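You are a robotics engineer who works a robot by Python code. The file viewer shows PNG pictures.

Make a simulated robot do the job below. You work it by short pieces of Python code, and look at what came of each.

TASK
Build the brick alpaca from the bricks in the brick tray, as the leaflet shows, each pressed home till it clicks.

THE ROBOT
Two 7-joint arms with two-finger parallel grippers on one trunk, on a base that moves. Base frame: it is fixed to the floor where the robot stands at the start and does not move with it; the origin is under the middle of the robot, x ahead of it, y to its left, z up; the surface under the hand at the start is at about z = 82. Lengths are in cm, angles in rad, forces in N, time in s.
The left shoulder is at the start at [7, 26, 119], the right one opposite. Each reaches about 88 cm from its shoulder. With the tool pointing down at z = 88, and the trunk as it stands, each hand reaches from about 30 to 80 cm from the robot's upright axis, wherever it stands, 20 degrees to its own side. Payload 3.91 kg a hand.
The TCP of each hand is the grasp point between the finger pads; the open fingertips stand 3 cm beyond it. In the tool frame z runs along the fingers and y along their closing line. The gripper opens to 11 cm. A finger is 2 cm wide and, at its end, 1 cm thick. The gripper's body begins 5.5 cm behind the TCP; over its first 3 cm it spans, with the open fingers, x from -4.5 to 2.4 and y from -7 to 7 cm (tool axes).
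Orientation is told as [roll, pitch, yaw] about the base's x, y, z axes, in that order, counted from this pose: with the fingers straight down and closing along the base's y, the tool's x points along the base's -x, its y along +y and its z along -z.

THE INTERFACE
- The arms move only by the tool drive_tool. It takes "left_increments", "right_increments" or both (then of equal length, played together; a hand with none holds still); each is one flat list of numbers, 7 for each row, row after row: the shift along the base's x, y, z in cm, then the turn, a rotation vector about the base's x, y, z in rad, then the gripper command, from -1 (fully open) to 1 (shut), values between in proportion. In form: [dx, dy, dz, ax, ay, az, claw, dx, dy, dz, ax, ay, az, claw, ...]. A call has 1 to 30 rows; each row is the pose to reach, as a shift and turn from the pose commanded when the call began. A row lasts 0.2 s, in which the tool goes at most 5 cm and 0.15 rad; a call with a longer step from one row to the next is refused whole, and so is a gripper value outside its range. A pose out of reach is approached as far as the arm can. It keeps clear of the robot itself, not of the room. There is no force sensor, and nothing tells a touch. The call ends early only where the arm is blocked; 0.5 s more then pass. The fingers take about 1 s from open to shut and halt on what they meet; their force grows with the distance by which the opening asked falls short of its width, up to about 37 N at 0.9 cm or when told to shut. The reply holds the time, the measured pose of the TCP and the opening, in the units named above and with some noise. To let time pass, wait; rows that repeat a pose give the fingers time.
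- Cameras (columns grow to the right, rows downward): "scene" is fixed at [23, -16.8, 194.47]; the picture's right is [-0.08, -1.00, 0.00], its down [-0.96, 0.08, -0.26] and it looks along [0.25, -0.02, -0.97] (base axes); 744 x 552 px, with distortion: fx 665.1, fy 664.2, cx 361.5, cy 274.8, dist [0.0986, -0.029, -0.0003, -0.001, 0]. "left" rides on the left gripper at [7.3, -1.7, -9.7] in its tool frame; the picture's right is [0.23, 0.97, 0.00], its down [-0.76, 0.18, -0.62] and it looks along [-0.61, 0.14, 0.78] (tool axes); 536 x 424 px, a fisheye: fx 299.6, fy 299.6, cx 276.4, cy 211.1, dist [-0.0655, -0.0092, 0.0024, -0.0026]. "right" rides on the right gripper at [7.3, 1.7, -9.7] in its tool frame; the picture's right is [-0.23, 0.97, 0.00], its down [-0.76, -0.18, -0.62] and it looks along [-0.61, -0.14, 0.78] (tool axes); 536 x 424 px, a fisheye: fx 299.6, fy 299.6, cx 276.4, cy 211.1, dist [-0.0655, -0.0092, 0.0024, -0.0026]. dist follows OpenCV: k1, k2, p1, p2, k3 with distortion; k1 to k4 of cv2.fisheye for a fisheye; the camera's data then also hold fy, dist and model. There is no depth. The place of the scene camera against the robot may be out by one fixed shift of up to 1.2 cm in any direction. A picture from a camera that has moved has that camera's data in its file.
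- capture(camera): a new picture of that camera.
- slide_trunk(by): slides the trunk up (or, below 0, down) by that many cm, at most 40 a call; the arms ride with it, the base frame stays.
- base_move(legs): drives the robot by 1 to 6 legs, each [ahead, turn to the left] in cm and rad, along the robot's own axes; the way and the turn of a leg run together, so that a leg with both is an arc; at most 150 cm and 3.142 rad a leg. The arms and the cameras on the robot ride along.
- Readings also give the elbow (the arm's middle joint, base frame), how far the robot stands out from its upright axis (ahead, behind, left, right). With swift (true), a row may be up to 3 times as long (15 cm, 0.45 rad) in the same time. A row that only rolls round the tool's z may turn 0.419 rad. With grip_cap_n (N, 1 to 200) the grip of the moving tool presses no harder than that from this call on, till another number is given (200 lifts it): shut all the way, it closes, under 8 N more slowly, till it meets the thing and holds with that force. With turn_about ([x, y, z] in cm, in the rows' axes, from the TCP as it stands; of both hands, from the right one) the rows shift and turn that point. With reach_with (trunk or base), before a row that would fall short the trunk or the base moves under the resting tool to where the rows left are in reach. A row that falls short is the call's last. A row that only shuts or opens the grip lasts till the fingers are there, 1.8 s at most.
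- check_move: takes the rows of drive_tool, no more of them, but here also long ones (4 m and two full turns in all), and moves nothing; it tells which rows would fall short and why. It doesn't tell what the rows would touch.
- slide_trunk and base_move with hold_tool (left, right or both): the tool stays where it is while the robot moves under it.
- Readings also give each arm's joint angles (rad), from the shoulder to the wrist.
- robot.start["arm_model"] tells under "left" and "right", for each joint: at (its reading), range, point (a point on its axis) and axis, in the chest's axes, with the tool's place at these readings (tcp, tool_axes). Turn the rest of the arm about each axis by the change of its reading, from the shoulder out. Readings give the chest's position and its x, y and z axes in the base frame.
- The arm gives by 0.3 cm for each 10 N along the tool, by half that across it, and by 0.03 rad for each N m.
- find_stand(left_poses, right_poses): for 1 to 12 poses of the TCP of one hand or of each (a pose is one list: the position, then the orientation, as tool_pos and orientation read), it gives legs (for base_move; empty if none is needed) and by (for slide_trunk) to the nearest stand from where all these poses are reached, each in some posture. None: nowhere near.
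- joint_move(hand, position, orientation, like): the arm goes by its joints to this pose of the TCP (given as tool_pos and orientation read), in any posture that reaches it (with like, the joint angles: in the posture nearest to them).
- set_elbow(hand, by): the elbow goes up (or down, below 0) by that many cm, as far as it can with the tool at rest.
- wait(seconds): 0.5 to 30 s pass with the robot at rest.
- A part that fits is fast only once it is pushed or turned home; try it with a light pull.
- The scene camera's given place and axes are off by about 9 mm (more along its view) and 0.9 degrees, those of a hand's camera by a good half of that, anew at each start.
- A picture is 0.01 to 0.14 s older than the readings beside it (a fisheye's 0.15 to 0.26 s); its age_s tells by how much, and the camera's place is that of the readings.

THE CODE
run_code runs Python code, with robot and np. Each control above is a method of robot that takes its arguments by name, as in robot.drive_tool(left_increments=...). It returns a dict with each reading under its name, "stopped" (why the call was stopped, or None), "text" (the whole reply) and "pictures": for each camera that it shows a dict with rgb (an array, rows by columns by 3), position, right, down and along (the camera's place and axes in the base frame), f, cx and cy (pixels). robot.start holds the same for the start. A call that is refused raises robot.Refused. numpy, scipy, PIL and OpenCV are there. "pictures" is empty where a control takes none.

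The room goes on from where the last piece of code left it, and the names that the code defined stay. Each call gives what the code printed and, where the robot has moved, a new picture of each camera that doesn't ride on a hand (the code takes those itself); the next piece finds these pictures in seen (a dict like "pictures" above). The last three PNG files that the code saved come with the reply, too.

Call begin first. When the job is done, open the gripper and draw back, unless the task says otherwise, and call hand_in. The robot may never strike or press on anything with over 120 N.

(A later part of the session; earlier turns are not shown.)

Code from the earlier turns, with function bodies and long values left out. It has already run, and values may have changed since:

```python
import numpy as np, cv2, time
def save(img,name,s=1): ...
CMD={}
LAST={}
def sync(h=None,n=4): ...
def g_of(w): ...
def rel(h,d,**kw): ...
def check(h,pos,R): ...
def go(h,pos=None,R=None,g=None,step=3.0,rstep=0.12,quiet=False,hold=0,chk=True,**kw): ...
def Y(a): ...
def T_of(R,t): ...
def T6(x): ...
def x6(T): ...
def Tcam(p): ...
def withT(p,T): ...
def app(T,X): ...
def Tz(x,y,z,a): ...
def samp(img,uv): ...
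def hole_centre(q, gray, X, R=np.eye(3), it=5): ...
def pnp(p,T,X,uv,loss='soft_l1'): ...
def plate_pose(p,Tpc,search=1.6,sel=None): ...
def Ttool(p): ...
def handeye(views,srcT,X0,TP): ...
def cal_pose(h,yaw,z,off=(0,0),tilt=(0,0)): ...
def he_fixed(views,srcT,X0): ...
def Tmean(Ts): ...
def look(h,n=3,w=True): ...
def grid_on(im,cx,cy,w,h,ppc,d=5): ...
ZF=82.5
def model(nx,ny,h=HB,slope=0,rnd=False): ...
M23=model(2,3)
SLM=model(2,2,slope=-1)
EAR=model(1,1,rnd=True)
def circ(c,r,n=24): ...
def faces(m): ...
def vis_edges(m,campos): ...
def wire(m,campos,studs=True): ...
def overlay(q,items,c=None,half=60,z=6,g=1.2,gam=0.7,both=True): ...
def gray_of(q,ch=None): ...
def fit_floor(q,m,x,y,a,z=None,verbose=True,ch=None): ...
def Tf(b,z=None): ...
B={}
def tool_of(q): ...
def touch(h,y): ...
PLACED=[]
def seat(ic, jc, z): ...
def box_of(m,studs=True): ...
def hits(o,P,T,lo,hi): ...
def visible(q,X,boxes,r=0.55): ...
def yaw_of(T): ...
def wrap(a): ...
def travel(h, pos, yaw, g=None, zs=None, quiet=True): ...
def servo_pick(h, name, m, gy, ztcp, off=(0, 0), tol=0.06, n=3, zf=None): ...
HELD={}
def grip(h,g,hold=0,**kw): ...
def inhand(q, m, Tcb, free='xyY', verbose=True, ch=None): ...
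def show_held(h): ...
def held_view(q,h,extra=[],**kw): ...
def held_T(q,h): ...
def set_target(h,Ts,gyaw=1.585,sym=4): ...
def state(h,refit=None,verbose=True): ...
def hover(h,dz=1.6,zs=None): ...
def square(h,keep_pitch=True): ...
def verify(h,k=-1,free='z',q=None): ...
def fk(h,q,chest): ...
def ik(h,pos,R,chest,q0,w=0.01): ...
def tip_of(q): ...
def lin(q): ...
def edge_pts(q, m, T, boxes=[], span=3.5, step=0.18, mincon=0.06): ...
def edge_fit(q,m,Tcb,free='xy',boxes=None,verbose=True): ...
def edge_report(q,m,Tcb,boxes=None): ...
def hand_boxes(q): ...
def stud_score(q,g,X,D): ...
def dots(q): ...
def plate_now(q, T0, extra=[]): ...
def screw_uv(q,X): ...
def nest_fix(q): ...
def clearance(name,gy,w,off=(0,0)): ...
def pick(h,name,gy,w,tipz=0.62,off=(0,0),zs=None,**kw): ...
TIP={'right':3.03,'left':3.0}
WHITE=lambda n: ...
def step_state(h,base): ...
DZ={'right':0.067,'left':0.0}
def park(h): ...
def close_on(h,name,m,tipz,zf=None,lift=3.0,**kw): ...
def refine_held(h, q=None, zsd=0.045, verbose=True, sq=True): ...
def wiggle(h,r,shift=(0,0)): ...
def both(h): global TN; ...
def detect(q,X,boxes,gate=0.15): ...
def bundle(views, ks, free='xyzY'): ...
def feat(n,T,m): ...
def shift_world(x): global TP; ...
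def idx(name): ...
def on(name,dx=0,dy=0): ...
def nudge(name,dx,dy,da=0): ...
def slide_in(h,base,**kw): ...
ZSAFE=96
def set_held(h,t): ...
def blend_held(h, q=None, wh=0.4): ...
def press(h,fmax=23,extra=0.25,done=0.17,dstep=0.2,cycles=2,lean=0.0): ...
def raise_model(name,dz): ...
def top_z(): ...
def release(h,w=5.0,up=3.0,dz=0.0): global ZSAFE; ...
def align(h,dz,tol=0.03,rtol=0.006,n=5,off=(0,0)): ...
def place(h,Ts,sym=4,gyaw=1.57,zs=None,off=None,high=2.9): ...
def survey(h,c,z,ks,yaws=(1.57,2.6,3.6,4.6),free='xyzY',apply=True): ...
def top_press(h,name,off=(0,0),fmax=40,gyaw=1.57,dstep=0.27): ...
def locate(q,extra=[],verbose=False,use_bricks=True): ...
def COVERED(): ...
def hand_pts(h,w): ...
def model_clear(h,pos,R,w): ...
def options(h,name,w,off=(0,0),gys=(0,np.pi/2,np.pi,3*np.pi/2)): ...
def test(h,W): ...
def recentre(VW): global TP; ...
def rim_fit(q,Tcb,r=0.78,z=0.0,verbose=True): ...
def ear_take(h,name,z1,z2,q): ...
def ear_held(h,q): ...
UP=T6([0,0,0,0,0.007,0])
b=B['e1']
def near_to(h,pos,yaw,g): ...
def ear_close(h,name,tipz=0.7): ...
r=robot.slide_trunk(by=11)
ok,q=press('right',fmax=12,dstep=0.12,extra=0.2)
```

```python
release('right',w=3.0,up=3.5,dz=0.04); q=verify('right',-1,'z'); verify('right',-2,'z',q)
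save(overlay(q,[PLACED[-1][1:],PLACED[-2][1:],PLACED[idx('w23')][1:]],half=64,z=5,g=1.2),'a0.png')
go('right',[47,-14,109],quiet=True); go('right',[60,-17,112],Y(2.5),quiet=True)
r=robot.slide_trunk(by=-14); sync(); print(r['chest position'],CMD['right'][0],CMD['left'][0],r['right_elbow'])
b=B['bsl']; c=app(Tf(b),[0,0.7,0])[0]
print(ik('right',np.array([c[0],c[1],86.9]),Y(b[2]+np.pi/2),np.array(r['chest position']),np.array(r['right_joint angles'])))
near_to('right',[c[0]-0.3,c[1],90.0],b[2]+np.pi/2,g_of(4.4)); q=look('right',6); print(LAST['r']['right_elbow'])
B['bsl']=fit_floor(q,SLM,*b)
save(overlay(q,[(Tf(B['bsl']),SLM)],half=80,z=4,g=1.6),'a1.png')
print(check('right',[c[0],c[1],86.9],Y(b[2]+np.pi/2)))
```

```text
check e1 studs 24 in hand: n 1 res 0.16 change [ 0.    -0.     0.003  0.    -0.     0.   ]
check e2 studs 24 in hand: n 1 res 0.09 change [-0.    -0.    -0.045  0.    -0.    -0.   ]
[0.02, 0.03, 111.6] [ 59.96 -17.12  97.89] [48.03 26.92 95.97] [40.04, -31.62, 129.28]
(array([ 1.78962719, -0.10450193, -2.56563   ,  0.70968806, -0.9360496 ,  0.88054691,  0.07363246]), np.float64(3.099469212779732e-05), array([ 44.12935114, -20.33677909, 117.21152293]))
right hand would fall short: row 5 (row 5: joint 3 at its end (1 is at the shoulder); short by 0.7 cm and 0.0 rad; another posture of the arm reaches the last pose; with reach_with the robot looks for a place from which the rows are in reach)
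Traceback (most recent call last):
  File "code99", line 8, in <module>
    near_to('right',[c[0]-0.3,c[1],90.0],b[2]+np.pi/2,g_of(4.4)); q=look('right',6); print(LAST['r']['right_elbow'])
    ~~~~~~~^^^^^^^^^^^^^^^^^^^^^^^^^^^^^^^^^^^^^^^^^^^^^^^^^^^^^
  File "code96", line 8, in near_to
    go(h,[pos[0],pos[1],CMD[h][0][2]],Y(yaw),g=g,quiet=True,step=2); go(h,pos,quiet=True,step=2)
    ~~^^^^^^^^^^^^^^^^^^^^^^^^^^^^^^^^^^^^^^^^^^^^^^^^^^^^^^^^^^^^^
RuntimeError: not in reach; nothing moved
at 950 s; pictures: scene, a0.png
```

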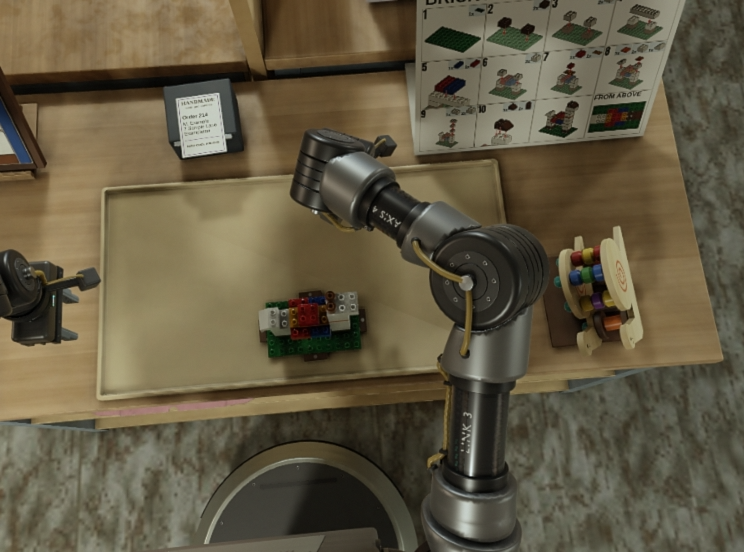

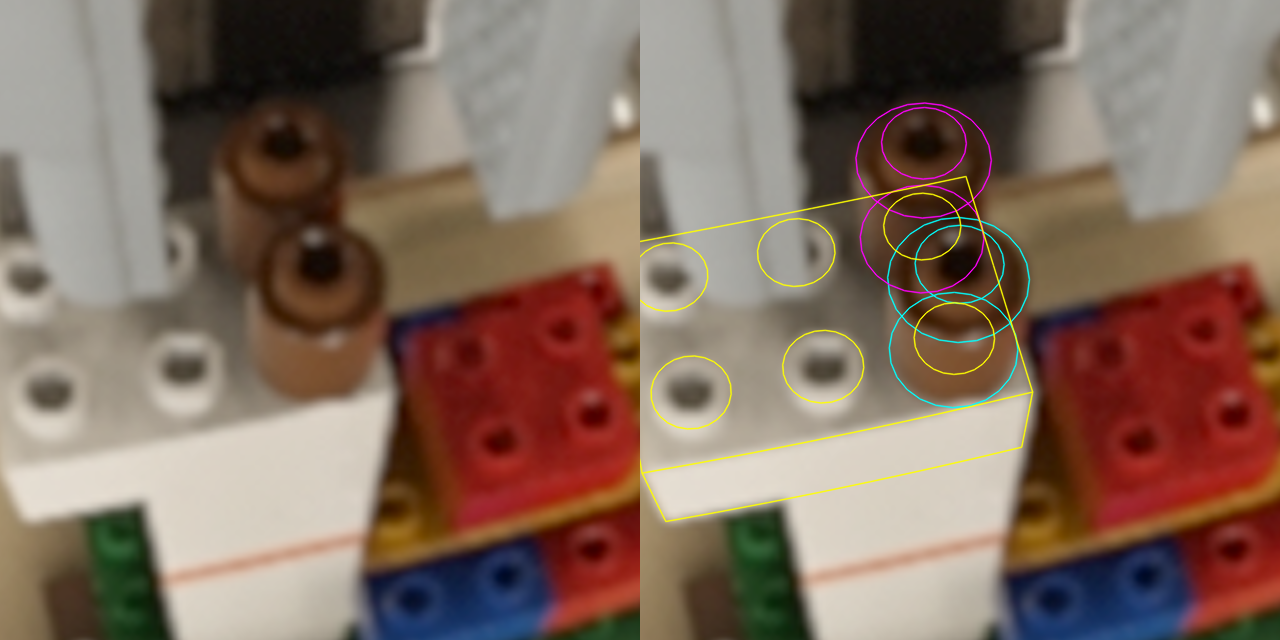

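View /workdir/h5.py

```text
     1	
     2	TIP={'right':3.13,'left':3.1}
     3	PLACED=[]   # (name, T in base frame, model)
     4	def seat(ic,jc,z):
     5	    # ic, jc: centre in stud numbers (i 0..9 tail to head, j 0..5), z: height of the underside over the plate's face
     6	    return TP@Tz((jc-2.5)*PITCH,(4.5-ic)*PITCH,z-HS,0)
     7	def box_of(m,studs=True):
     8	    a=m['nx']*.8; b=m['ny']*.8; return np.array([-a,-b,0]),np.array([a,b,m['h']+(HS if studs else 0)])
     9	def hits(o,P,T,lo,hi):
    10	    Ti=inv(T); o=app(Ti,o)[0]; d=app(Ti,P)-o; d[np.abs(d)<1e-9]=1e-9
    11	    t0=(lo-o)/d; t1=(hi-o)/d; tn=np.minimum(t0,t1).max(1); tf=np.maximum(t0,t1).min(1)
    12	    return (tn<tf)&(tn<0.999)&(tf>0)
    13	def hand_boxes(q):
    14	    Tt=tool_of(q); w=q['w']/2
    15	    return [(Tt,np.array([-1.1,w-.05,0.8]),np.array([1.1,w+1.1,3.15])),(Tt,np.array([-1.1,-w-1.1,0.8]),np.array([1.1,-w+.05,3.15])),
    16	            (Tt,np.array([-1.2,w-.05,-6]),np.array([1.2,w+1.6,1.2])),(Tt,np.array([-1.2,-w-1.6,-6]),np.array([1.2,-w+.05,1.2])),
    17	            (Tt,np.array([-4.5,-7.5,-9]),np.array([2.4,7.5,-5.2]))]
    18	def visible(q,X,boxes,r=0.55):
    19	    ok=np.ones(len(X),bool)
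    20	    for o in np.vstack([[0,0,0],circ([0,0,0],r,8)[:-1]]):
    21	        P=X+o+[0,0,0.03]
    22	        for T,lo,hi in boxes: ok&=~hits(q['position'],P,T,lo,hi)
    23	        uv=proj(q,P); ok&=(uv[:,0]>3)&(uv[:,0]<532)&(uv[:,1]>2)&(uv[:,1]<420)&(np.hypot(uv[:,0]-276,uv[:,1]-211)<275)
    24	    return ok
    25	def locate(q,extra=[],verbose=False,use_bricks=True):
    26	    q0=q; X=[app(TP,PST)]; 
    27	    if use_bricks: X+=[app(T,m['st']) for n,T,m in PLACED]
    28	    X=np.vstack(X); g=gray_of(q)
    29	    for k in range(3):
    30	        boxes=[(T,)+box_of(m) for n,T,m in PLACED]+hand_boxes(q)+[(Tcam(q)@Tcb,)+box_of(m) for Tcb,m in extra]
    31	        A=[];uv=[]
    32	        for P in X[visible(q,X,boxes)]:
    33	            Xc,con=hole_centre(q,g,P)
    34	            if Xc is None or con<0.2 or np.linalg.norm(Xc-P)>(0.4 if k==0 else 0.12): continue
    35	            A.append(P); uv.append(proj(q,Xc)[0])
    36	        A=np.array(A); uv=np.array(uv)
    37	        if len(A)<6: print('only',len(A),'studs seen'); q=dict(q0); q['n']=len(A); return q
    38	        T0=Tcam(q0); Tt0=tool_of(q0); Xt=HE[q['hand']]['Xt']
    39	        def f(x):
    40	            r=(proj(withT(q,Tt0@T6(x)@Xt),A)-uv).ravel()
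    41	            return np.r_[r,x[:3]/0.15*0.25,x[3:]/0.005*0.25]
    42	        s=least_squares(f,np.zeros(6),loss='soft_l1',f_scale=0.3); q=withT(q0,Tt0@T6(s.x)@Xt)
    43	    q['n']=len(A); q['res']=s.fun[:-6].std(); q['A']=A
    44	    if verbose: print('studs',len(A),'res %.2f'%q['res'],'shift',(tool_of(q)[:3,3]-tool_of(q0)[:3,3]).round(2))
    45	    return q
    46	def yaw_of(T): return np.arctan2(T[1,0],T[0,0])
    47	def wrap(a): return (a+np.pi)%(2*np.pi)-np.pi
    48	def travel(h,pos,yaw,g=None,zs=None,quiet=True):
    49	    # up, across (turning the short way within 0..5 rad), down
    50	    p0,Rc=CMD[h]; y0=o_of(Rc)[2]; y0=y0+2*np.pi if y0<-1.0 else y0
    51	    zs=max(zs if zs else ZSAFE,pos[2]); g=GRIP[h] if g is None else g; W=[]
    52	    if p0[2]<zs-0.01: W.append(([p0[0],p0[1],zs],Rc,GRIP[h]))
    53	    z0=max(zs,p0[2]); n=int(np.ceil(abs(yaw-y0)/1.5+1e-6))
    54	    for k in range(1,n+1):
    55	        s=k/n; W.append(([p0[0]+(pos[0]-p0[0])*s,p0[1]+(pos[1]-p0[1])*s,z0+(zs-z0)*s],Y(y0+(yaw-y0)*s),g))
    56	    if pos[2]<zs-0.01: W+= [W[-1],(pos,Y(yaw),g)]
    57	    rows=rows_to(h,W,2.5,0.12); t=chk_rows(h,rows)
    58	    if 'every row is in reach' not in t: print(t); raise RuntimeError('not in reach; nothing moved')
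    59	    return run_rows(h,rows,quiet)
    60	ZSAFE=94
    61	def servo_pick(h,name,m,gy,ztcp,off=(0,0),tol=0.06,n=3,zf=None):
    62	    # brings the tool over the brick (offset off in the brick's axes), at TCP height ztcp; gy: the gripper's yaw less the brick's
    63	    for k in range(n):
    64	        q=look(h); b=fit_floor(q,m,*B[name],z=zf); B[name]=b
    65	        Tt=tool_of(q); c=app(Tf(b),[off[0],off[1],0])[0]; e=np.r_[c[:2],ztcp]-Tt[:3,3]
    66	        Rg=Y(b[2]+gy); er=Rot.from_matrix(Rg@Tt[:3,:3].T).as_rotvec()
    67	        print('  err',e.round(2),er.round(3))
    68	        if np.abs(e[:2]).max()<tol and abs(e[2])<0.12 and np.abs(er).max()<0.008: break
    69	        if k<n-1 or np.abs(e).max()>0.15: go(h,CMD[h][0]+e,Rot.from_rotvec(er).as_matrix()@CMD[h][1],quiet=True,step=1.5)
    70	    return q
    71	
    72	HELD={}
    73	def grip(h,g,hold=0,**kw):
    74	    return run_rows(h,[(CMD[h][0],CMD[h][1],g)]*(1+hold),True,**kw)
    75	def inhand(q,m,Tcb,free='xyY',verbose=True,ch=None):
    76	    # refits the held brick from its stud holes; free: x,y,z shifts in its own axes, Y yaw, r p tilts
    77	    g=gray_of(q,ch); T=Tcam(q)@Tcb; idx=[{'x':0,'y':1,'z':2,'r':3,'p':4,'Y':5}[c] for c in free]
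    78	    for k in range(2):
    79	        A=[];uv=[]
    80	        for s,X in zip(m['st'],app(T,m['st'])):
    81	            if not visible(q,X[None],hand_boxes(q)[2:],0.45)[0]: continue
    82	            Xc,con=hole_centre(q,g,X,T[:3,:3])
    83	            if Xc is not None and con>0.12 and np.linalg.norm(Xc-X)<0.35: A.append(s); uv.append(proj(q,Xc)[0])
    84	        A=np.array(A);uv=np.array(uv)
    85	        def mk(v):
    86	            x=np.zeros(6); x[idx]=v; return T@T6(x)
    87	        s=least_squares(lambda v:(proj(q,app(mk(v),A))-uv).ravel(),np.zeros(len(idx)),loss='soft_l1',f_scale=0.3); T=mk(s.x)
    88	    new=inv(Tcam(q))@T
    89	    if verbose: print('in hand: n',len(A),'res %.2f'%s.fun.std(),'change',x6(inv(Tcb)@new).round(3))
    90	    return new
    91	def show_held(h):
    92	    H=HELD[h]; Ttb=HE[h]['Xt']@H['Tcb']; R=R0@Ttb[:3,:3]
    93	    print('held',H['name'],'in tool axes',Ttb[:3,3].round(3),'angles',Rot.from_matrix(R).as_euler('xyz').round(4))
    94	def close_on(h,name,m,tipz,zf=None,lift=3.0,**kw):
    95	    zf=ZF if zf is None else zf
    96	    z=zf+tipz+TIP[h]; q=look(h); go(h,CMD[h][0]+[0,0,z-tool_of(q)[2,3]],step=1.0,quiet=True)
    97	    q=look(h); e=z-tool_of(q)[2,3]
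    98	    if abs(e)>0.08: rel(h,[0,0,e],quiet=True); q=look(h)
    99	    print('TCP z %.2f (aim %.2f)'%(tool_of(q)[2,3],z)); fit_floor(q,m,*B[name],z=zf)
   100	    r=grip(h,1.0,**kw); q=look(h); print('width',q['w'],'TCP z %.2f'%tool_of(q)[2,3])
   101	    b=fit_floor(q,m,*B[name],z=zf); HELD[h]=dict(name=name,m=m,Tcb=inv(Tcam(q))@Tf(b,zf)); show_held(h)
   102	    if lift:
   103	        rel(h,[0,0,lift],quiet=True,step=1.0); q=look(h)
   104	        HELD[h]['Tcb']=inhand(q,m,HELD[h]['Tcb'],'xy' if m['rnd'] else 'xyY'); show_held(h)
   105	        if not m['rnd'] and len(m['st'])>2: inhand(q,m,HELD[h]['Tcb'],'xyzY')
   106	    return q
   107	def held_view(q,h,extra=[],**kw):
   108	    H=HELD[h]; return overlay(q,[(Tcam(q)@H['Tcb'],H['m'])]+extra,**kw)
   109	
   110	def held_T(q,h): return Tcam(q)@HELD[h]['Tcb']
   111	def set_target(h,Ts,gyaw=1.585,sym=4):
   112	    H=HELD[h]; Ttb=HE[h]['Xt']@H['Tcb']; best=None
   113	    for k in range(sym):
   114	        T=Ts@Tz(0,0,0,k*2*np.pi/sym); Tt=T@inv(Ttb); y=o_of(Tt[:3,:3])[2]; d=abs(wrap(y-gyaw))
   115	        if best is None or d<best[0]: best=(d,T,Tt,gyaw+wrap(y-gyaw))
   116	    H['T']=best[1]; H['Tt']=best[2]; H['gy']=best[3]; H['Ts']=Ts
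   117	    print('tool at seat',best[2][:3,3].round(2),'yaw %.3f'%best[3])
   118	def state(h,refit=None,verbose=True):
   119	    H=HELD[h]; q=locate(look(h),[(H['Tcb'],H['m'])])
   120	    if refit: H['Tcb']=inhand(q,H['m'],H['Tcb'],refit)
   121	    Tb=held_T(q,h); e=Tb[:3,3]-H['T'][:3,3]; er=Rot.from_matrix(Tb[:3,:3]@H['T'][:3,:3].T).as_rotvec()
   122	    push=tool_of(q)[2,3]-CMD[h][0][2]
   123	    if verbose: print('  brick-seat',e.round(3),er.round(4),'studs',q['n'],'res %.2f'%q.get('res',9),'z over cmd %.2f'%push,'read z %.2f'%q['tp'][2],'w',q['w'])
   124	    return q,e,er
   125	def align(h,dz,tol=0.03,rtol=0.005,n=5,gain=0.9):
   126	    for k in range(n):
   127	        q,e,er=state(h); d=np.array([0,0,dz])-e
   128	        if np.abs(d[:2]).max()<tol and abs(d[2])<0.08 and np.abs(er).max()<rtol: break
   129	        if k==n-1: break
   130	        dR=Rot.from_rotvec(-er*gain*(np.abs(er)>rtol*0.6)).as_matrix(); arm=CMD[h][0]-(held_T(q,h)[:3,3]); arm=tool_of(q)[:3,3]-held_T(q,h)[:3,3]
   131	        go(h,CMD[h][0]+d*[gain,gain,1]+dR@arm-arm,dR@CMD[h][1],quiet=True,step=0.8)
   132	    return q,e,er
   133	def hover(h,dz=1.6,zs=None):
   134	    H=HELD[h]; travel(h,H['Tt'][:3,3]+[0,0,dz],H['gy'],zs=zs)
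   135	
   136	YAW0={'right':0.0,'left':0.0}
   137	def square(h,keep_pitch=True):
   138	    H=HELD[h]; Ttb=HE[h]['Xt']@H['Tcb']; R=R0@Ttb[:3,:3]; r,p,y=Rot.from_matrix(R).as_euler('xyz')
   139	    y0=np.round(y/(np.pi/2))*np.pi/2; D=Rot.from_matrix(R@Rot.from_euler('z',-y0).as_matrix()).as_rotvec()
   140	    Rn=R0@Rot.from_rotvec([0,D[1]*keep_pitch,YAW0[h]]).as_matrix()@Rot.from_euler('z',y0).as_matrix()
   141	    top=app(Ttb,[0,0,H['m']['h']])[0]; Tn=T_of(Rn,top-Rn@[0,0,H['m']['h']]); H['Tcb']=inv(HE[h]['Xt'])@Tn
   142	
   143	def release(h,w=5.0,up=3.0):
   144	    H=HELD[h]; grip(h,g_of(w),hold=1); PLACED.append((H['name'],H['Ts'],H['m'])); del HELD[h]
   145	    rel(h,[0,0,up],quiet=True,step=1.0)
   146	def verify(h,k=-1,free='z',q=None):
   147	    n,T,m=PLACED[k]
   148	    if q is None: q=look(h)
   149	    P=list(PLACED); PLACED.pop(k)
   150	    try: q=locate(q,[(inv(Tcam(q))@T,m)])
   151	    finally: PLACED[:]=P
   152	    print('check',n,'studs',q['n'],end=' '); inhand(q,m,inv(Tcam(q))@T,free); return q
   153	
   154	AM=robot.start['arm_model']
   155	def fk(h,q,chest):
   156	    m=AM[h]; T=np.eye(4); el=None
   157	    for k in range(7):
   158	        R=Rot.from_rotvec(np.array(m['axis'][k])*(q[k]-m['at'][k])).as_matrix(); p=np.array(m['point'][k])
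   159	        if k==3: el=app(T,p)[0]+chest
   160	        T=T@T_of(R,p-R@p)
   161	    T=T@T_of(np.array(m['tool_axes']).T,m['tcp']); T[:3,3]+=chest; return T,el
   162	def ik(h,pos,R,chest,q0,w=0.01):
   163	    lo,hi=np.array(AM[h]['range']).T
   164	    def f(q):
   165	        T,_=fk(h,q,chest); return np.r_[T[:3,3]-pos,20*Rot.from_matrix(T[:3,:3]@R.T).as_rotvec(),w*(q-q0)]
   166	    s=least_squares(f,np.clip(q0,lo+1e-3,hi-1e-3),bounds=(lo,hi)); return s.x,np.linalg.norm(s.fun[:6]),fk(h,s.x,chest)[1]
   167	
   168	def press(h,fmax=32,extra=0.25,lat=0.09):
   169	    # lowers in steps until the brick is at its seat; the load is taken from the arm's give
   170	    q,e,er=state(h,verbose=False); base=tool_of(q)[2,3]-CMD[h][0][2]; first=True
   171	    for k in range(14):
   172	        d=max(0.15,e[2]-0.33) if first else 0.22; first=False
   173	        rel(h,[0,0,-d],quiet=True); q,e,er=state(h,verbose=False); F=(tool_of(q)[2,3]-CMD[h][0][2]-base)/0.03
   174	        print('  z %.3f xy'%e[2],e[:2].round(3),er.round(3),'F~%.0f'%F,'n',q['n'])
   175	        if e[2]<0.11: break
   176	        if np.abs(e[:2]).max()>lat and e[2]>0.2: print('  off line'); return False,q,base
   177	        if F>fmax: print('  not seated'); return False,q,base
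   178	    rel(h,[0,0,-extra],quiet=True); q,e,er=state(h,verbose=False); F=(tool_of(q)[2,3]-CMD[h][0][2]-base)/0.03
   179	    print('  z %.3f xy'%e[2],e[:2].round(3),er.round(3),'F~%.0f (last push)'%F)
   180	    z0=e[2]; rel(h,[0,0,F*0.03+0.15],quiet=True); q,e,er=state(h,verbose=False); F=(tool_of(q)[2,3]-CMD[h][0][2]-base)/0.03
   181	    print('  z %.3f xy'%e[2],e[:2].round(3),er.round(3),'F~%.0f (light pull)'%F)
   182	    rel(h,[0,0,-0.15],quiet=True)
   183	    return bool(abs(e[2]-z0)<0.05 and abs(e[2])<0.14),q,base
   184	
   185	def lin(q): 
   186	    if 'lin' not in q: q['lin']=(q['rgb']/255.)**2.2
   187	    return q['lin']
   188	def edge_pts(q,m,T,boxes=[],span=3.5,step=0.18,mincon=0.06):
   189	    # sub-pixel edges near the model's edges, found in linear light
   190	    L=lin(q); out=[]; cp=app(inv(T),q['position'])[0]; s=np.arange(-span,span+.01,0.25)
   191	    studb=[(T,np.array([x-.55,y-.55,z-HS]),np.array([x+.55,y+.55,z+.06])) for x,y,z in m['st']]
   192	    for ei,(a,b,sil) in enumerate(vis_edges(m,cp)):
   193	        ln=np.linalg.norm(b-a); 
   194	        if ln<0.55: continue
   195	        ts=np.arange(0.25,ln-0.2,step)/ln; P=a+np.outer(ts,b-a); W=app(T,P); ok=np.ones(len(P),bool)
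   196	        for o in [[0,0,0],[.15,0,0],[-.15,0,0],[0,.15,0],[0,-.15,0]]:
   197	            for Tb,lo,hi in boxes+studb: ok&=~hits(q['position'],W+o,Tb,lo,hi)
   198	        uv=proj(q,W); d=proj(q,app(T,P+(b-a)/ln*0.05))-uv; d/=np.linalg.norm(d,axis=1)[:,None]; n=np.c_[-d[:,1],d[:,0]]
   199	        for k in np.where(ok)[0]:
   200	            pr=np.mean([np.stack([samp(L[...,c],uv[k]+d[k]*w+np.outer(s,n[k])) for c in range(3)],1) for w in (-1,0,1)],0)
   201	            if np.isnan(pr).any(): continue
   202	            A,Bv=pr[:3].mean(0),pr[-3:].mean(0); sc=1/np.sqrt((A+Bv)/2+0.003); df=(Bv-A)*sc
   203	            if np.linalg.norm(df)<mincon: continue
   204	            f=((pr-A)*sc)@df/(df@df)
   205	            if f.min()<-0.2 or f.max()>1.2: continue
   206	            gr=np.gradient(f,s)
   207	            if gr.max()<0.24: continue
   208	            x=s[-1]-np.trapezoid(f,s)
   209	            out.append((P[k],uv[k]+n[k]*x,n[k],ei,x,min(1,np.linalg.norm(df)/0.2)))
   210	    return out
   211	def edge_fit(q,m,Tcb,free='xy',boxes=None,verbose=True):
   212	    T=Tcam(q)@Tcb; idx=[{'x':0,'y':1,'z':2,'r':3,'p':4,'Y':5}[c] for c in free]
   213	    boxes=hand_boxes(q) if boxes is None else boxes
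   214	    for it in range(3):
   215	        E=edge_pts(q,m,T,boxes); P=np.array([e[0] for e in E]); uv=np.array([e[1] for e in E]); n=np.array([e[2] for e in E]); w=np.array([e[5] for e in E])
   216	        def mk(v):
   217	            x=np.zeros(6); x[idx]=v; return T@T6(x)
   218	        s=least_squares(lambda v:np.r_[((proj(q,app(mk(v),P))-uv)*n).sum(1)*w,v*0.5],np.zeros(len(idx)),loss='soft_l1',f_scale=0.3); T=mk(s.x)
   219	    new=inv(Tcam(q))@Tcb*0+inv(Tcam(q))@T
   220	    if verbose:
   221	        print('edges: n',len(E),'res %.2f'%s.fun.std(),'change',x6(inv(Tcb)@new).round(3))
   222	    q['E']=E
   223	    return new
   224	def edge_report(q,m,Tcb,boxes=None):
   225	    T=Tcam(q)@Tcb; E=edge_pts(q,m,T,hand_boxes(q) if boxes is None else boxes); c=proj(q,app(T,[0,0,m['h']/2]))[0]
   226	    for ei in sorted(set(e[3] for e in E)):
   227	        F=[e for e in E if e[3]==ei]; sg=np.sign((F[0][1]-c)@F[0][2]); x=np.array([e[4] for e in F])*sg
   228	        print('  edge at',np.mean([e[0] for e in F],0).round(1),'n',len(F),'outward px %.2f sd %.2f'%(np.median(x),x.std()),'first/last %.2f %.2f'%(x[:3].mean(),x[-3:].mean()))
   229	
   230	def hand_boxes(q):
[735 lines total]
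```

View /workdir/h5.py

```text
   230	def hand_boxes(q):
   231	    Tt=tool_of(q); w=q['w']/2
   232	    return [(Tt,np.array([-1.05,w-.03,0.8]),np.array([1.05,w+1.0,3.1])),(Tt,np.array([-1.05,-w-1.0,0.8]),np.array([1.05,-w+.03,3.1])),
   233	            (Tt,np.array([-1.1,w-.03,-6]),np.array([1.1,w+1.5,1.1])),(Tt,np.array([-1.1,-w-1.5,-6]),np.array([1.1,-w+.03,1.1])),
   234	            (Tt,np.array([-4.5,-7.5,-9]),np.array([2.4,7.5,-5.3]))]
   235	_ring=circ([0,0,0],0.39,10)[:-1]; _core=np.vstack([[0,0,0],circ([0,0,0],0.12,4)[:-1]])
   236	def stud_score(q,g,X,D):
   237	    def at(o):
   238	        P=D[:,None,None]+X[None,:,None]+o[None,None]; return samp(g,proj(q,P.reshape(-1,3))).reshape(len(D),len(X),-1)
   239	    r=np.median(at(_ring),2); c=at(_core).mean(2); return np.nan_to_num((r-c)/(r+8)).mean(1)
   240	def locate(q,extra=[],verbose=False,use_bricks=True):
   241	    q0=q; X=[app(TP,PST)]; isb=[np.zeros(60,bool)]
   242	    if use_bricks:
   243	        X+=[app(T,m['st']) for n,T,m in PLACED]
   244	    X=np.vstack(X); g=gray_of(q); Xt=HE[q['hand']]['Xt']; Tt0=tool_of(q0)
   245	    def boxes(q): return [(T,)+box_of(m) for n,T,m in PLACED]+hand_boxes(q)+[(Tcam(q)@Tcb,)+box_of(m) for Tcb,m in extra]
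   246	    V=X[visible(q,X,boxes(q),0.5)]
   247	    if len(V)<4: print('only',len(V),'studs in view'); q=dict(q0); q['n']=0; return q
   248	    d=np.arange(-0.36,0.361,0.06); D=np.array([[i,j,k] for i in d for j in d for k in (-0.12,0,0.12)])
   249	    sc=stud_score(q,g,V,D); q=withT(q0,T_of(np.eye(3),-D[sc.argmax()])@Tcam(q0)); x0=x6(inv(Tt0)@tool_of(q))
   250	    for k in range(3):
   251	        A=[];uv=[]
   252	        for P in X[visible(q,X,boxes(q),0.46)]:
   253	            Xc,con=hole_centre(q,g,P,it=4)
   254	            if Xc is None or con<0.2 or np.linalg.norm(Xc-P)>(0.16,0.1,0.08)[k]: continue
   255	            A.append(P); uv.append(proj(q,Xc)[0])
   256	        A=np.array(A); uv=np.array(uv)
   257	        if len(A)<4: print('only',len(A),'studs seen'); q=dict(q0); q['n']=0; return q
   258	        wt=np.ones(len(A))
   259	        for j in range(3):
   260	            f=lambda x:np.r_[((proj(withT(q,Tt0@T6(x)@Xt),A)-uv)*wt[:,None]).ravel()/0.25,x[:3]/0.12,x[3:]/0.003]
   261	            x0=least_squares(f,x0).x; q=withT(q0,Tt0@T6(x0)@Xt); r=np.linalg.norm(proj(q,A)-uv,axis=1); wt=1/np.sqrt(1+(r/0.4)**2)
   262	    q['n']=len(A); q['res']=(proj(q,A)-uv).std(); q['A']=A; q['shift']=x0
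   263	    if verbose: print('studs',len(A),'res %.2f'%q['res'],'shift',x0.round(3))
   264	    return q
   265	def dots(q):
   266	    im=cv2.resize(bright(q['rgb'],1.4),None,fx=2,fy=2,interpolation=cv2.INTER_CUBIC)
   267	    for u in proj(q,q['A']): cv2.circle(im,(int(u[0]*2+1),int(u[1]*2+1)),2,(255,0,255),-1)
   268	    return im[::-1,::-1]
   269	
   270	def clearance(name,gy,w,off=(0,0)):
   271	    b=B[name]; c=app(Tf(b),[off[0],off[1],0])[0]; R=Y(b[2]+gy); pts=[]
   272	    for s in (-1,1):
   273	        for u in np.linspace(-1,1,9):
   274	            for v in (0,0.55,1.1): pts.append(c+R@[u,s*(w/2+v),0])
   275	    pts=np.array(pts); out=[]; done=[p[0] for p in PLACED]
   276	    for n,m in list(MOD.items())+[('plate',None)]:
   277	        if n==name or n in done: continue
   278	        T,half=(TP,np.array([6.0,9.2])) if m is None else (Tf(B[n]),np.array([m['nx'],m['ny']])*.8)
   279	        d=np.linalg.norm(np.maximum(np.abs(app(inv(T),pts)[:,:2])-half,0),axis=1).min(); out.append((round(d,2),n))
   280	    out.append((round(min(72.3-pts[:,0].max(),pts[:,0].min()-37.3,pts[:,1].min()+44.6,24.3-pts[:,1].max()),2),'rim'))
   281	    out.sort(); return [(float(a),n) for a,n in out[:2]]
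   282	def pick(h,name,gy,w,tipz=0.62,off=(0,0),zs=None,**kw):
   283	    m=MOD[name]; b=B[name]; cl=clearance(name,gy,w,off); print('clearance',cl)
   284	    if cl[0][0]<0.25: raise RuntimeError('too tight')
   285	    c=app(Tf(b),[off[0],off[1],0])[0]; travel(h,[c[0],c[1],89.0],b[2]+gy,g=g_of(w),zs=zs)
   286	    servo_pick(h,name,m,gy,88.6 if m['h']>1 else 87.6,off,tol=0.08)
   287	    return close_on(h,name,m,tipz,**kw)
   288	
   289	TIP={'right':3.03,'left':3.0}; LOG=[]
   290	WHITE=lambda n: n[0]=='w' or n=='long'
   291	def feat(n,T,m): return app(T,m['st']-[0,0,0.11 if WHITE(n) else 0.0])
   292	def refine_held(h,q=None,dz=0.04,free='xy'):
   293	    H=HELD[h]; square(h)
   294	    if q is None: q=look(h,6)
   295	    u=app(inv(H['Tcb']),[0,0,0])[0]-[0,0,H['m']['h']]; H['Tcb']=H['Tcb']@T_of(np.eye(3),u/u[2]*dz)
   296	    H['Tcb']=edge_fit(q,H['m'],H['Tcb'],free); H['q']=q; edge_report(q,H['m'],H['Tcb']); show_held(h); return q
   297	def step_state(h,base):
   298	    q,e,er=state(h,verbose=False); F=(tool_of(q)[2,3]-CMD[h][0][2]-base)/0.03
   299	    print('  z %.3f xy'%e[2],e[:2].round(3),er.round(3),'F~%.0f'%F,'n',q['n'],'res %.2f'%q.get('res',9)); return q,e,er,F
   300	def press(h,fmax=30,extra=0.25,top=0.40,done=0.16,wig=0.09):
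   301	    q,e,er=state(h,verbose=False); base=tool_of(q)[2,3]-CMD[h][0][2]; H=HELD[h]; H['base']=base; wiggled=0
   302	    rel(h,[0,0,-max(0.1,e[2]-0.3)],quiet=True)
   303	    for k in range(16):
   304	        q,e,er,F=step_state(h,base)
   305	        if e[2]<done: break
   306	        if F>fmax: print('  not seated'); return False,q
   307	        if e[2]>top and F>3:
   308	            if wiggled>=2: print('  stands on the studs'); return False,q
   309	            wiggled+=1; print('  wiggle'); p,R=CMD[h]; p=p-np.r_[e[:2],0]*0.8; r=wig*(1 if wiggled==1 else 1.5)
   310	            rows=[(p+r*np.array([np.cos(a),np.sin(a),0]),R,GRIP[h]) for a in np.arange(0,6.3,np.pi/4)]+[(p,R,GRIP[h])]*2
   311	            run_rows(h,rows,True); continue
   312	        rel(h,[0,0,-0.22],quiet=True)
   313	    z0=e[2]; rel(h,[0,0,-extra],quiet=True); q,e,er,F=step_state(h,base)
   314	    Ttrue=inv(Tcam(q))@H['T']; LOG.append(dict(h=h,name=H['name'],Tcb=H['Tcb'].copy(),true=Ttrue,q=q,q0=H.get('q')))
   315	    print('  seated pose in tool axes',(HE[h]['Xt']@Ttrue)[:3,3].round(3))
   316	    rel(h,[0,0,max(0,F*0.03-0.08)],quiet=True)
   317	    return bool(abs(e[2]-z0)<0.06),q
   318	def place(h,Ts,sym=4,gyaw=1.585,zs=None,**kw):
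   319	    set_target(h,Ts,gyaw,sym); hover(h,1.4,zs)
   320	    align(h,1.0,tol=0.08,n=2); q,e,er=align(h,0.66,tol=0.035,n=6)
   321	    return q
   322	def locate(q,extra=[],verbose=False,use_bricks=True):
   323	    q0=q; X=[app(TP,PST)]; isb=[np.zeros(60,bool)]
   324	    if use_bricks:
   325	        X+=[feat(n,T,m) for n,T,m in PLACED]
   326	    X=np.vstack(X); g=gray_of(q); Xt=HE[q['hand']]['Xt']; Tt0=tool_of(q0)
   327	    def boxes(q): return [(T,)+box_of(m) for n,T,m in PLACED]+hand_boxes(q)+[(Tcam(q)@Tcb,)+box_of(m) for Tcb,m in extra]
   328	    V=X[visible(q,X,boxes(q),0.5)]
   329	    if len(V)<4: print('only',len(V),'studs in view'); q=dict(q0); q['n']=0; return q
   330	    d=np.arange(-0.36,0.361,0.06); D=np.array([[i,j,k] for i in d for j in d for k in (-0.12,0,0.12)])
   331	    sc=stud_score(q,g,V,D); q=withT(q0,T_of(np.eye(3),-D[sc.argmax()])@Tcam(q0)); x0=x6(inv(Tt0)@tool_of(q))
   332	    for k in range(3):
   333	        A=[];uv=[]
   334	        for P in X[visible(q,X,boxes(q),0.46)]:
   335	            Xc,con=hole_centre(q,g,P,it=4)
   336	            if Xc is None or con<0.2 or np.linalg.norm(Xc-P)>(0.16,0.1,0.08)[k]: continue
   337	            A.append(P); uv.append(proj(q,Xc)[0])
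   338	        A=np.array(A); uv=np.array(uv)
   339	        if len(A)<4: print('only',len(A),'studs seen'); q=dict(q0); q['n']=0; return q
   340	        wt=np.ones(len(A))
   341	        for j in range(3):
   342	            f=lambda x:np.r_[((proj(withT(q,Tt0@T6(x)@Xt),A)-uv)*wt[:,None]).ravel()/0.25,x[:3]/0.12,x[3:]/0.003]
   343	            x0=least_squares(f,x0).x; q=withT(q0,Tt0@T6(x0)@Xt); r=np.linalg.norm(proj(q,A)-uv,axis=1); wt=1/np.sqrt(1+(r/0.4)**2)
   344	    q['n']=len(A); q['res']=(proj(q,A)-uv).std(); q['A']=A; q['shift']=x0
   345	    if verbose: print('studs',len(A),'res %.2f'%q['res'],'shift',x0.round(3))
   346	    return q
   347	
   348	def feat(n,T,m): return app(T,m['st']-[0,0,0.04 if WHITE(n) else 0.0])
   349	
   350	TY={'right':0.017,'left':None}
   351	def refine_held(h,q=None,zsd=0.12,verbose=True):
   352	    # pads centre and square the brick; x and depth from its edges, the depth from the pick as a weak prior
   353	    H=HELD[h]; m=H['m']; square(h); Xt=HE[h]['Xt']
   354	    if q is None: q=look(h,6)
   355	    T0=Xt@H['Tcb']; t=T0[:3,3].copy(); z0=H.setdefault('z0',t[2]-0.04); y0=TY[h]; bx=hand_boxes(q)
   356	    def Tb(v): return Tcam(q)@inv(Xt)@T_of(T0[:3,:3],v)
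   357	    for it in range(3):
   358	        E=edge_pts(q,m,Tb(t),bx); cp=app(inv(Tb(t)),q['position'])[0]
   359	        P=np.array([e[0] for e in E]); uv=np.array([e[1] for e in E]); n=np.array([e[2] for e in E]); ei=np.array([e[3] for e in E])
   360	        sil=np.array([s for a,b,s in vis_edges(m,cp)])[ei]; cnt=np.bincount(ei)[ei]
   361	        w=np.array([e[5] for e in E])*np.where(sil,1,0.3)/np.sqrt(np.maximum(cnt,6))/0.1
   362	        f=lambda v:np.r_[((proj(q,app(Tb(v),P))-uv)*n).sum(1)*w,(v[2]-z0)/zsd,0 if y0 is None else (v[1]-y0)/0.008]
   363	        s=least_squares(f,t,loss='soft_l1',f_scale=1.0); t=s.x
   364	    H['Tcb']=inv(Xt)@T_of(T0[:3,:3],t); H['q']=q
   365	    if verbose:
   366	        print('held',H['name'],t.round(3),'z from pick %.3f'%z0); edge_report(q,m,H['Tcb'])
   367	        if len(m['st'])>2: inhand(q,m,H['Tcb'],'xyzY')
   368	    return q
   369	
   370	TY={'right':0.002,'left':None}; DZ={'right':0.067,'left':0.0}; ZSAFE=95
   371	PARK={'right':([50,-38,108],1.57),'left':([48,27,106],1.57)}
   372	def park(h):
   373	    p,y=PARK[h]; p0=CMD[h][0]; go(h,[p0[0],p0[1],max(p0[2],ZSAFE)],quiet=True,step=2); travel(h,p,y,zs=ZSAFE)
   374	def close_on(h,name,m,tipz,zf=None,lift=3.0,**kw):
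   375	    zf=ZF if zf is None else zf
   376	    z=zf+DZ[h]+tipz+TIP[h]-0.03; q=look(h); go(h,CMD[h][0]+[0,0,z-tool_of(q)[2,3]],step=1.0,quiet=True)
   377	    q=look(h); e=z-tool_of(q)[2,3]
   378	    if abs(e)>0.1: rel(h,[0,0,e],quiet=True); q=look(h)
   379	    z1=tool_of(q)[2,3]; print('TCP z %.2f (aim %.2f)'%(z1,z)); B[name]=fit_floor(q,m,*B[name],z=zf)
   380	    r=grip(h,1.0,**kw); q=look(h); z2=tool_of(q)[2,3]; print('width',q['w'],'TCP z %.2f'%z2)
   381	    zb=zf+DZ[h]+(z2-z1)/2
   382	    b=fit_floor(q,m,*B[name],z=zb); HELD[h]=dict(name=name,m=m,Tcb=inv(Tcam(q))@Tf(b,zb)); show_held(h); HELD[h]['z0']=(HE[h]['Xt']@HELD[h]['Tcb'])[2,3]
   383	    if lift: rel(h,[0,0,lift],quiet=True,step=1.0); q=look(h,6)
   384	    return q
   385	def refine_held(h,q=None,zsd=0.045,verbose=True,sq=True):
   386	    # pads centre and square the brick; place from its outline, depth from its width and from the pick
   387	    H=HELD[h]; m=H['m']; Xt=HE[h]['Xt']
   388	    if sq: square(h)
   389	    if q is None: q=look(h,6)
   390	    T0=Xt@H['Tcb']; t=T0[:3,3].copy(); z0=H['z0']; y0=TY[h]; bx=hand_boxes(q)
   391	    def Tb(v): return Tcam(q)@inv(Xt)@T_of(T0[:3,:3],v)
   392	    for it in range(4):
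   393	        E=edge_pts(q,m,Tb(t),bx); cp=app(inv(Tb(t)),q['position'])[0]
   394	        P=np.array([e[0] for e in E]); uv=np.array([e[1] for e in E]); n=np.array([e[2] for e in E]); ei=np.array([e[3] for e in E])
   395	        sil=np.array([s for a,b,s in vis_edges(m,cp)])[ei]; cnt=np.bincount(ei)[ei]
   396	        w=np.array([e[5] for e in E])*np.where(sil,1,0.25)*np.where(cnt<4,0.4,1)/np.sqrt(np.maximum(cnt,6))/0.12; rw=np.ones(len(w))
   397	        res=lambda v:((proj(q,app(Tb(v),P))-uv)*n).sum(1)
   398	        for j in range(3):
   399	            t=least_squares(lambda v:np.r_[res(v)*w*rw,(v[2]-z0)/zsd],t).x; rw=1/np.sqrt(1+(res(t)/0.5)**2)
   400	    ye=t[1]
   401	    if y0 is not None and abs(t[1]-y0)<0.06: t[1]=0.35*t[1]+0.65*y0
   402	    H['Tcb']=inv(Xt)@T_of(T0[:3,:3],t); H['q']=q
   403	    if verbose:
   404	        print('held',H['name'],t.round(3),'z from pick %.3f'%z0,'y from edges %.3f'%ye,'edge pts',len(E),'res %.2f'%res(t).std())
   405	        if len(m['st'])>2: inhand(q,m,H['Tcb'],'xyzY')
   406	    return q
   407	def wiggle(h,r,shift=(0,0)):
   408	    p,R=CMD[h]; p=p+np.r_[shift,0]
   409	    rows=[(p+r*np.array([np.cos(a),np.sin(a),0]),R,GRIP[h]) for a in np.arange(0,6.3,np.pi/4)]+[(p,R,GRIP[h])]*2
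   410	    run_rows(h,rows,True)
   411	def press(h,fmax=28,extra=0.25,done=0.16,wig=0.07,dstep=0.22):
   412	    q,e,er=state(h,verbose=False); base=tool_of(q)[2,3]-CMD[h][0][2]; H=HELD[h]; H['base']=base
   413	    rel(h,[0,0,-max(0.1,e[2]-0.25)],quiet=True); q,e,er,F=step_state(h,base); z1=e[2]
   414	    if wig:
   415	        wiggle(h,wig,-0.7*e[:2]*(np.abs(e[:2])>0.03)); print('  wiggle'); q,e,er,F=step_state(h,base)
   416	    z1=e[2]
   417	    for k in range(16):
   418	        if e[2]<done and (z1-e[2]>0.18 or e[2]<0.08): break
   419	        if F>fmax:
   420	            print('  not seated; easing off'); rel(h,[0,0,(F-3)*0.03],quiet=True); q,e,er,F=step_state(h,base); return False,q
   421	        rel(h,[0,0,-dstep],quiet=True); q,e,er,F=step_state(h,base)
   422	    z0=e[2]; rel(h,[0,0,-extra],quiet=True); q,e,er,F=step_state(h,base)
   423	    Ttrue=inv(Tcam(q))@H['T']; LOG.append(dict(h=h,name=H['name'],Tcb=H['Tcb'].copy(),true=Ttrue,q=q,q0=H.get('q')))
   424	    print('  seated pose in tool axes',(HE[h]['Xt']@Ttrue)[:3,3].round(3))
   425	    rel(h,[0,0,max(0,F*0.03-0.08)],quiet=True)
   426	    return bool(abs(e[2]-z0)<0.06),q
   427	
   428	def align(h,dz,tol=0.03,rtol=0.006,n=5,gain=0.9):
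   429	    for k in range(n):
   430	        q,e,er=state(h); d=np.array([0,0,dz])-e
   431	        if q['n']<4: raise RuntimeError('plate not found')
   432	        if np.abs(d[:2]).max()<tol and abs(d[2])<0.09 and np.abs(er).max()<rtol: break
   433	        if k==n-1: break
   434	        gr=np.where(np.abs(er)>0.012,0.8,0.45)*(np.abs(er)>0.0035); dR=Rot.from_rotvec(-er*gr).as_matrix(); arm=tool_of(q)[:3,3]-held_T(q,h)[:3,3]
   435	        d=np.sign(d)*np.where(np.abs(d)>0.12,np.abs(d)-0.06,np.abs(d)*0.5)*(np.abs(d)>0.015)
   436	        go(h,CMD[h][0]+d+dR@arm-arm,dR@CMD[h][1],quiet=True,step=0.8)
   437	    return q,e,er
   438	
   439	def slide_in(h,base,zin=0.365,n=7,F0=2.5,tol=0.022,rt=0.003):
   440	    # under a light load, steer the measured offset to nil; the brick drops when the studs enter
   441	    tot=np.zeros(2)
   442	    for k in range(n):
   443	        q,e,er,F=step_state(h,base); rt_=rt if HELD[h]['m']['ny']>4 else 0.012
   444	        if F>0.8 and np.abs(e[:2]).max()<tol and abs(er[2])<rt_ and F<7: break
   445	        if k==n-1: break
   446	        d=-e[:2]*(np.abs(e[:2])>0.012)*1.0; d=np.clip(tot+d,-0.22,0.22)-tot; tot+=d
   447	        dR=Rot.from_rotvec([0,0,-er[2]*0.7*(abs(er[2])>rt_)]).as_matrix()
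   448	        go(h,CMD[h][0]+[d[0],d[1],np.clip((F-F0-1)*0.03,-0.12,0.3)],dR@CMD[h][1],quiet=True)
   449	    return q,e,er,F
   450	
   451	def detect(q,X,boxes,gate=0.15):
   452	    g=gray_of(q); idx=[];uv=[]
   453	    for i in np.where(visible(q,X,boxes,0.46))[0]:
   454	        Xc,con=hole_centre(q,g,X[i],it=4)
   455	        if Xc is None or con<0.25 or np.linalg.norm(Xc-X[i])>gate: continue
   456	        idx.append(i); uv.append(proj(q,Xc)[0])
   457	    return np.array(idx,int),np.array(uv).reshape(-1,2)
   458	def bundle(views,ks,free='xyzY'):
   459	    # camera poses and the poses of the placed bricks ks, all against the plate
   460	    Q=[locate(q) for q in views]; XP=app(TP,PST); obs=[]; fi=[{'x':0,'y':1,'z':2,'r':3,'p':4,'Y':5}[c] for c in free]; nf=len(fi)
   461	    for q in Q:
   462	        bx=[(T,)+box_of(m) for n,T,m in PLACED]+hand_boxes(q)
   463	        obs.append([detect(q,XP,bx)]+[detect(q,feat(*PLACED[k]),bx,0.2) for k in ks])
   464	    def D(v):
   465	        x=np.zeros(6); x[fi]=v; return T6(x)
   466	    def f(x):
   467	        r=[]; Xs=[XP]+[feat(PLACED[k][0],PLACED[k][1]@D(x[nf*j:nf*j+nf]),PLACED[k][2]) for j,k in enumerate(ks)]; o=nf*len(ks)
   468	        for i,q in enumerate(Q):
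   469	            c=withT(q,Tcam(q)@T6(x[o+6*i:o+6*i+6]))
   470	            for X,(idx,uv) in zip(Xs,obs[i]):
   471	                if len(idx): r.append((proj(c,X[idx])-uv).ravel())
   472	        return np.r_[np.concatenate(r),x[:o]*0.3]
   473	    s=least_squares(f,np.zeros(nf*len(ks)+6*len(Q)),loss='soft_l1',f_scale=0.3); o=nf*len(ks)
   474	    for j,k in enumerate(ks): print(PLACED[k][0],free,s.x[nf*j:nf*j+nf].round(3),'obs',[len(ob[j+1][0]) for ob in obs])
   475	    print('res %.2f'%s.fun.std(),'plate obs',[len(ob[0][0]) for ob in obs])
   476	    Q2=[withT(q,Tcam(q)@T6(s.x[o+6*i:o+6*i+6])) for i,q in enumerate(Q)]
   477	    for q0,q in zip(views,Q2): print('  plate against the readings',x6(inv(TP)@Tcam(q0)@inv(Tcam(q))@TP).round(3))
   478	    return [D(s.x[nf*j:nf*j+nf]) for j in range(len(ks))],Q2
   479	
   480	FZ={}
[735 lines total]
```

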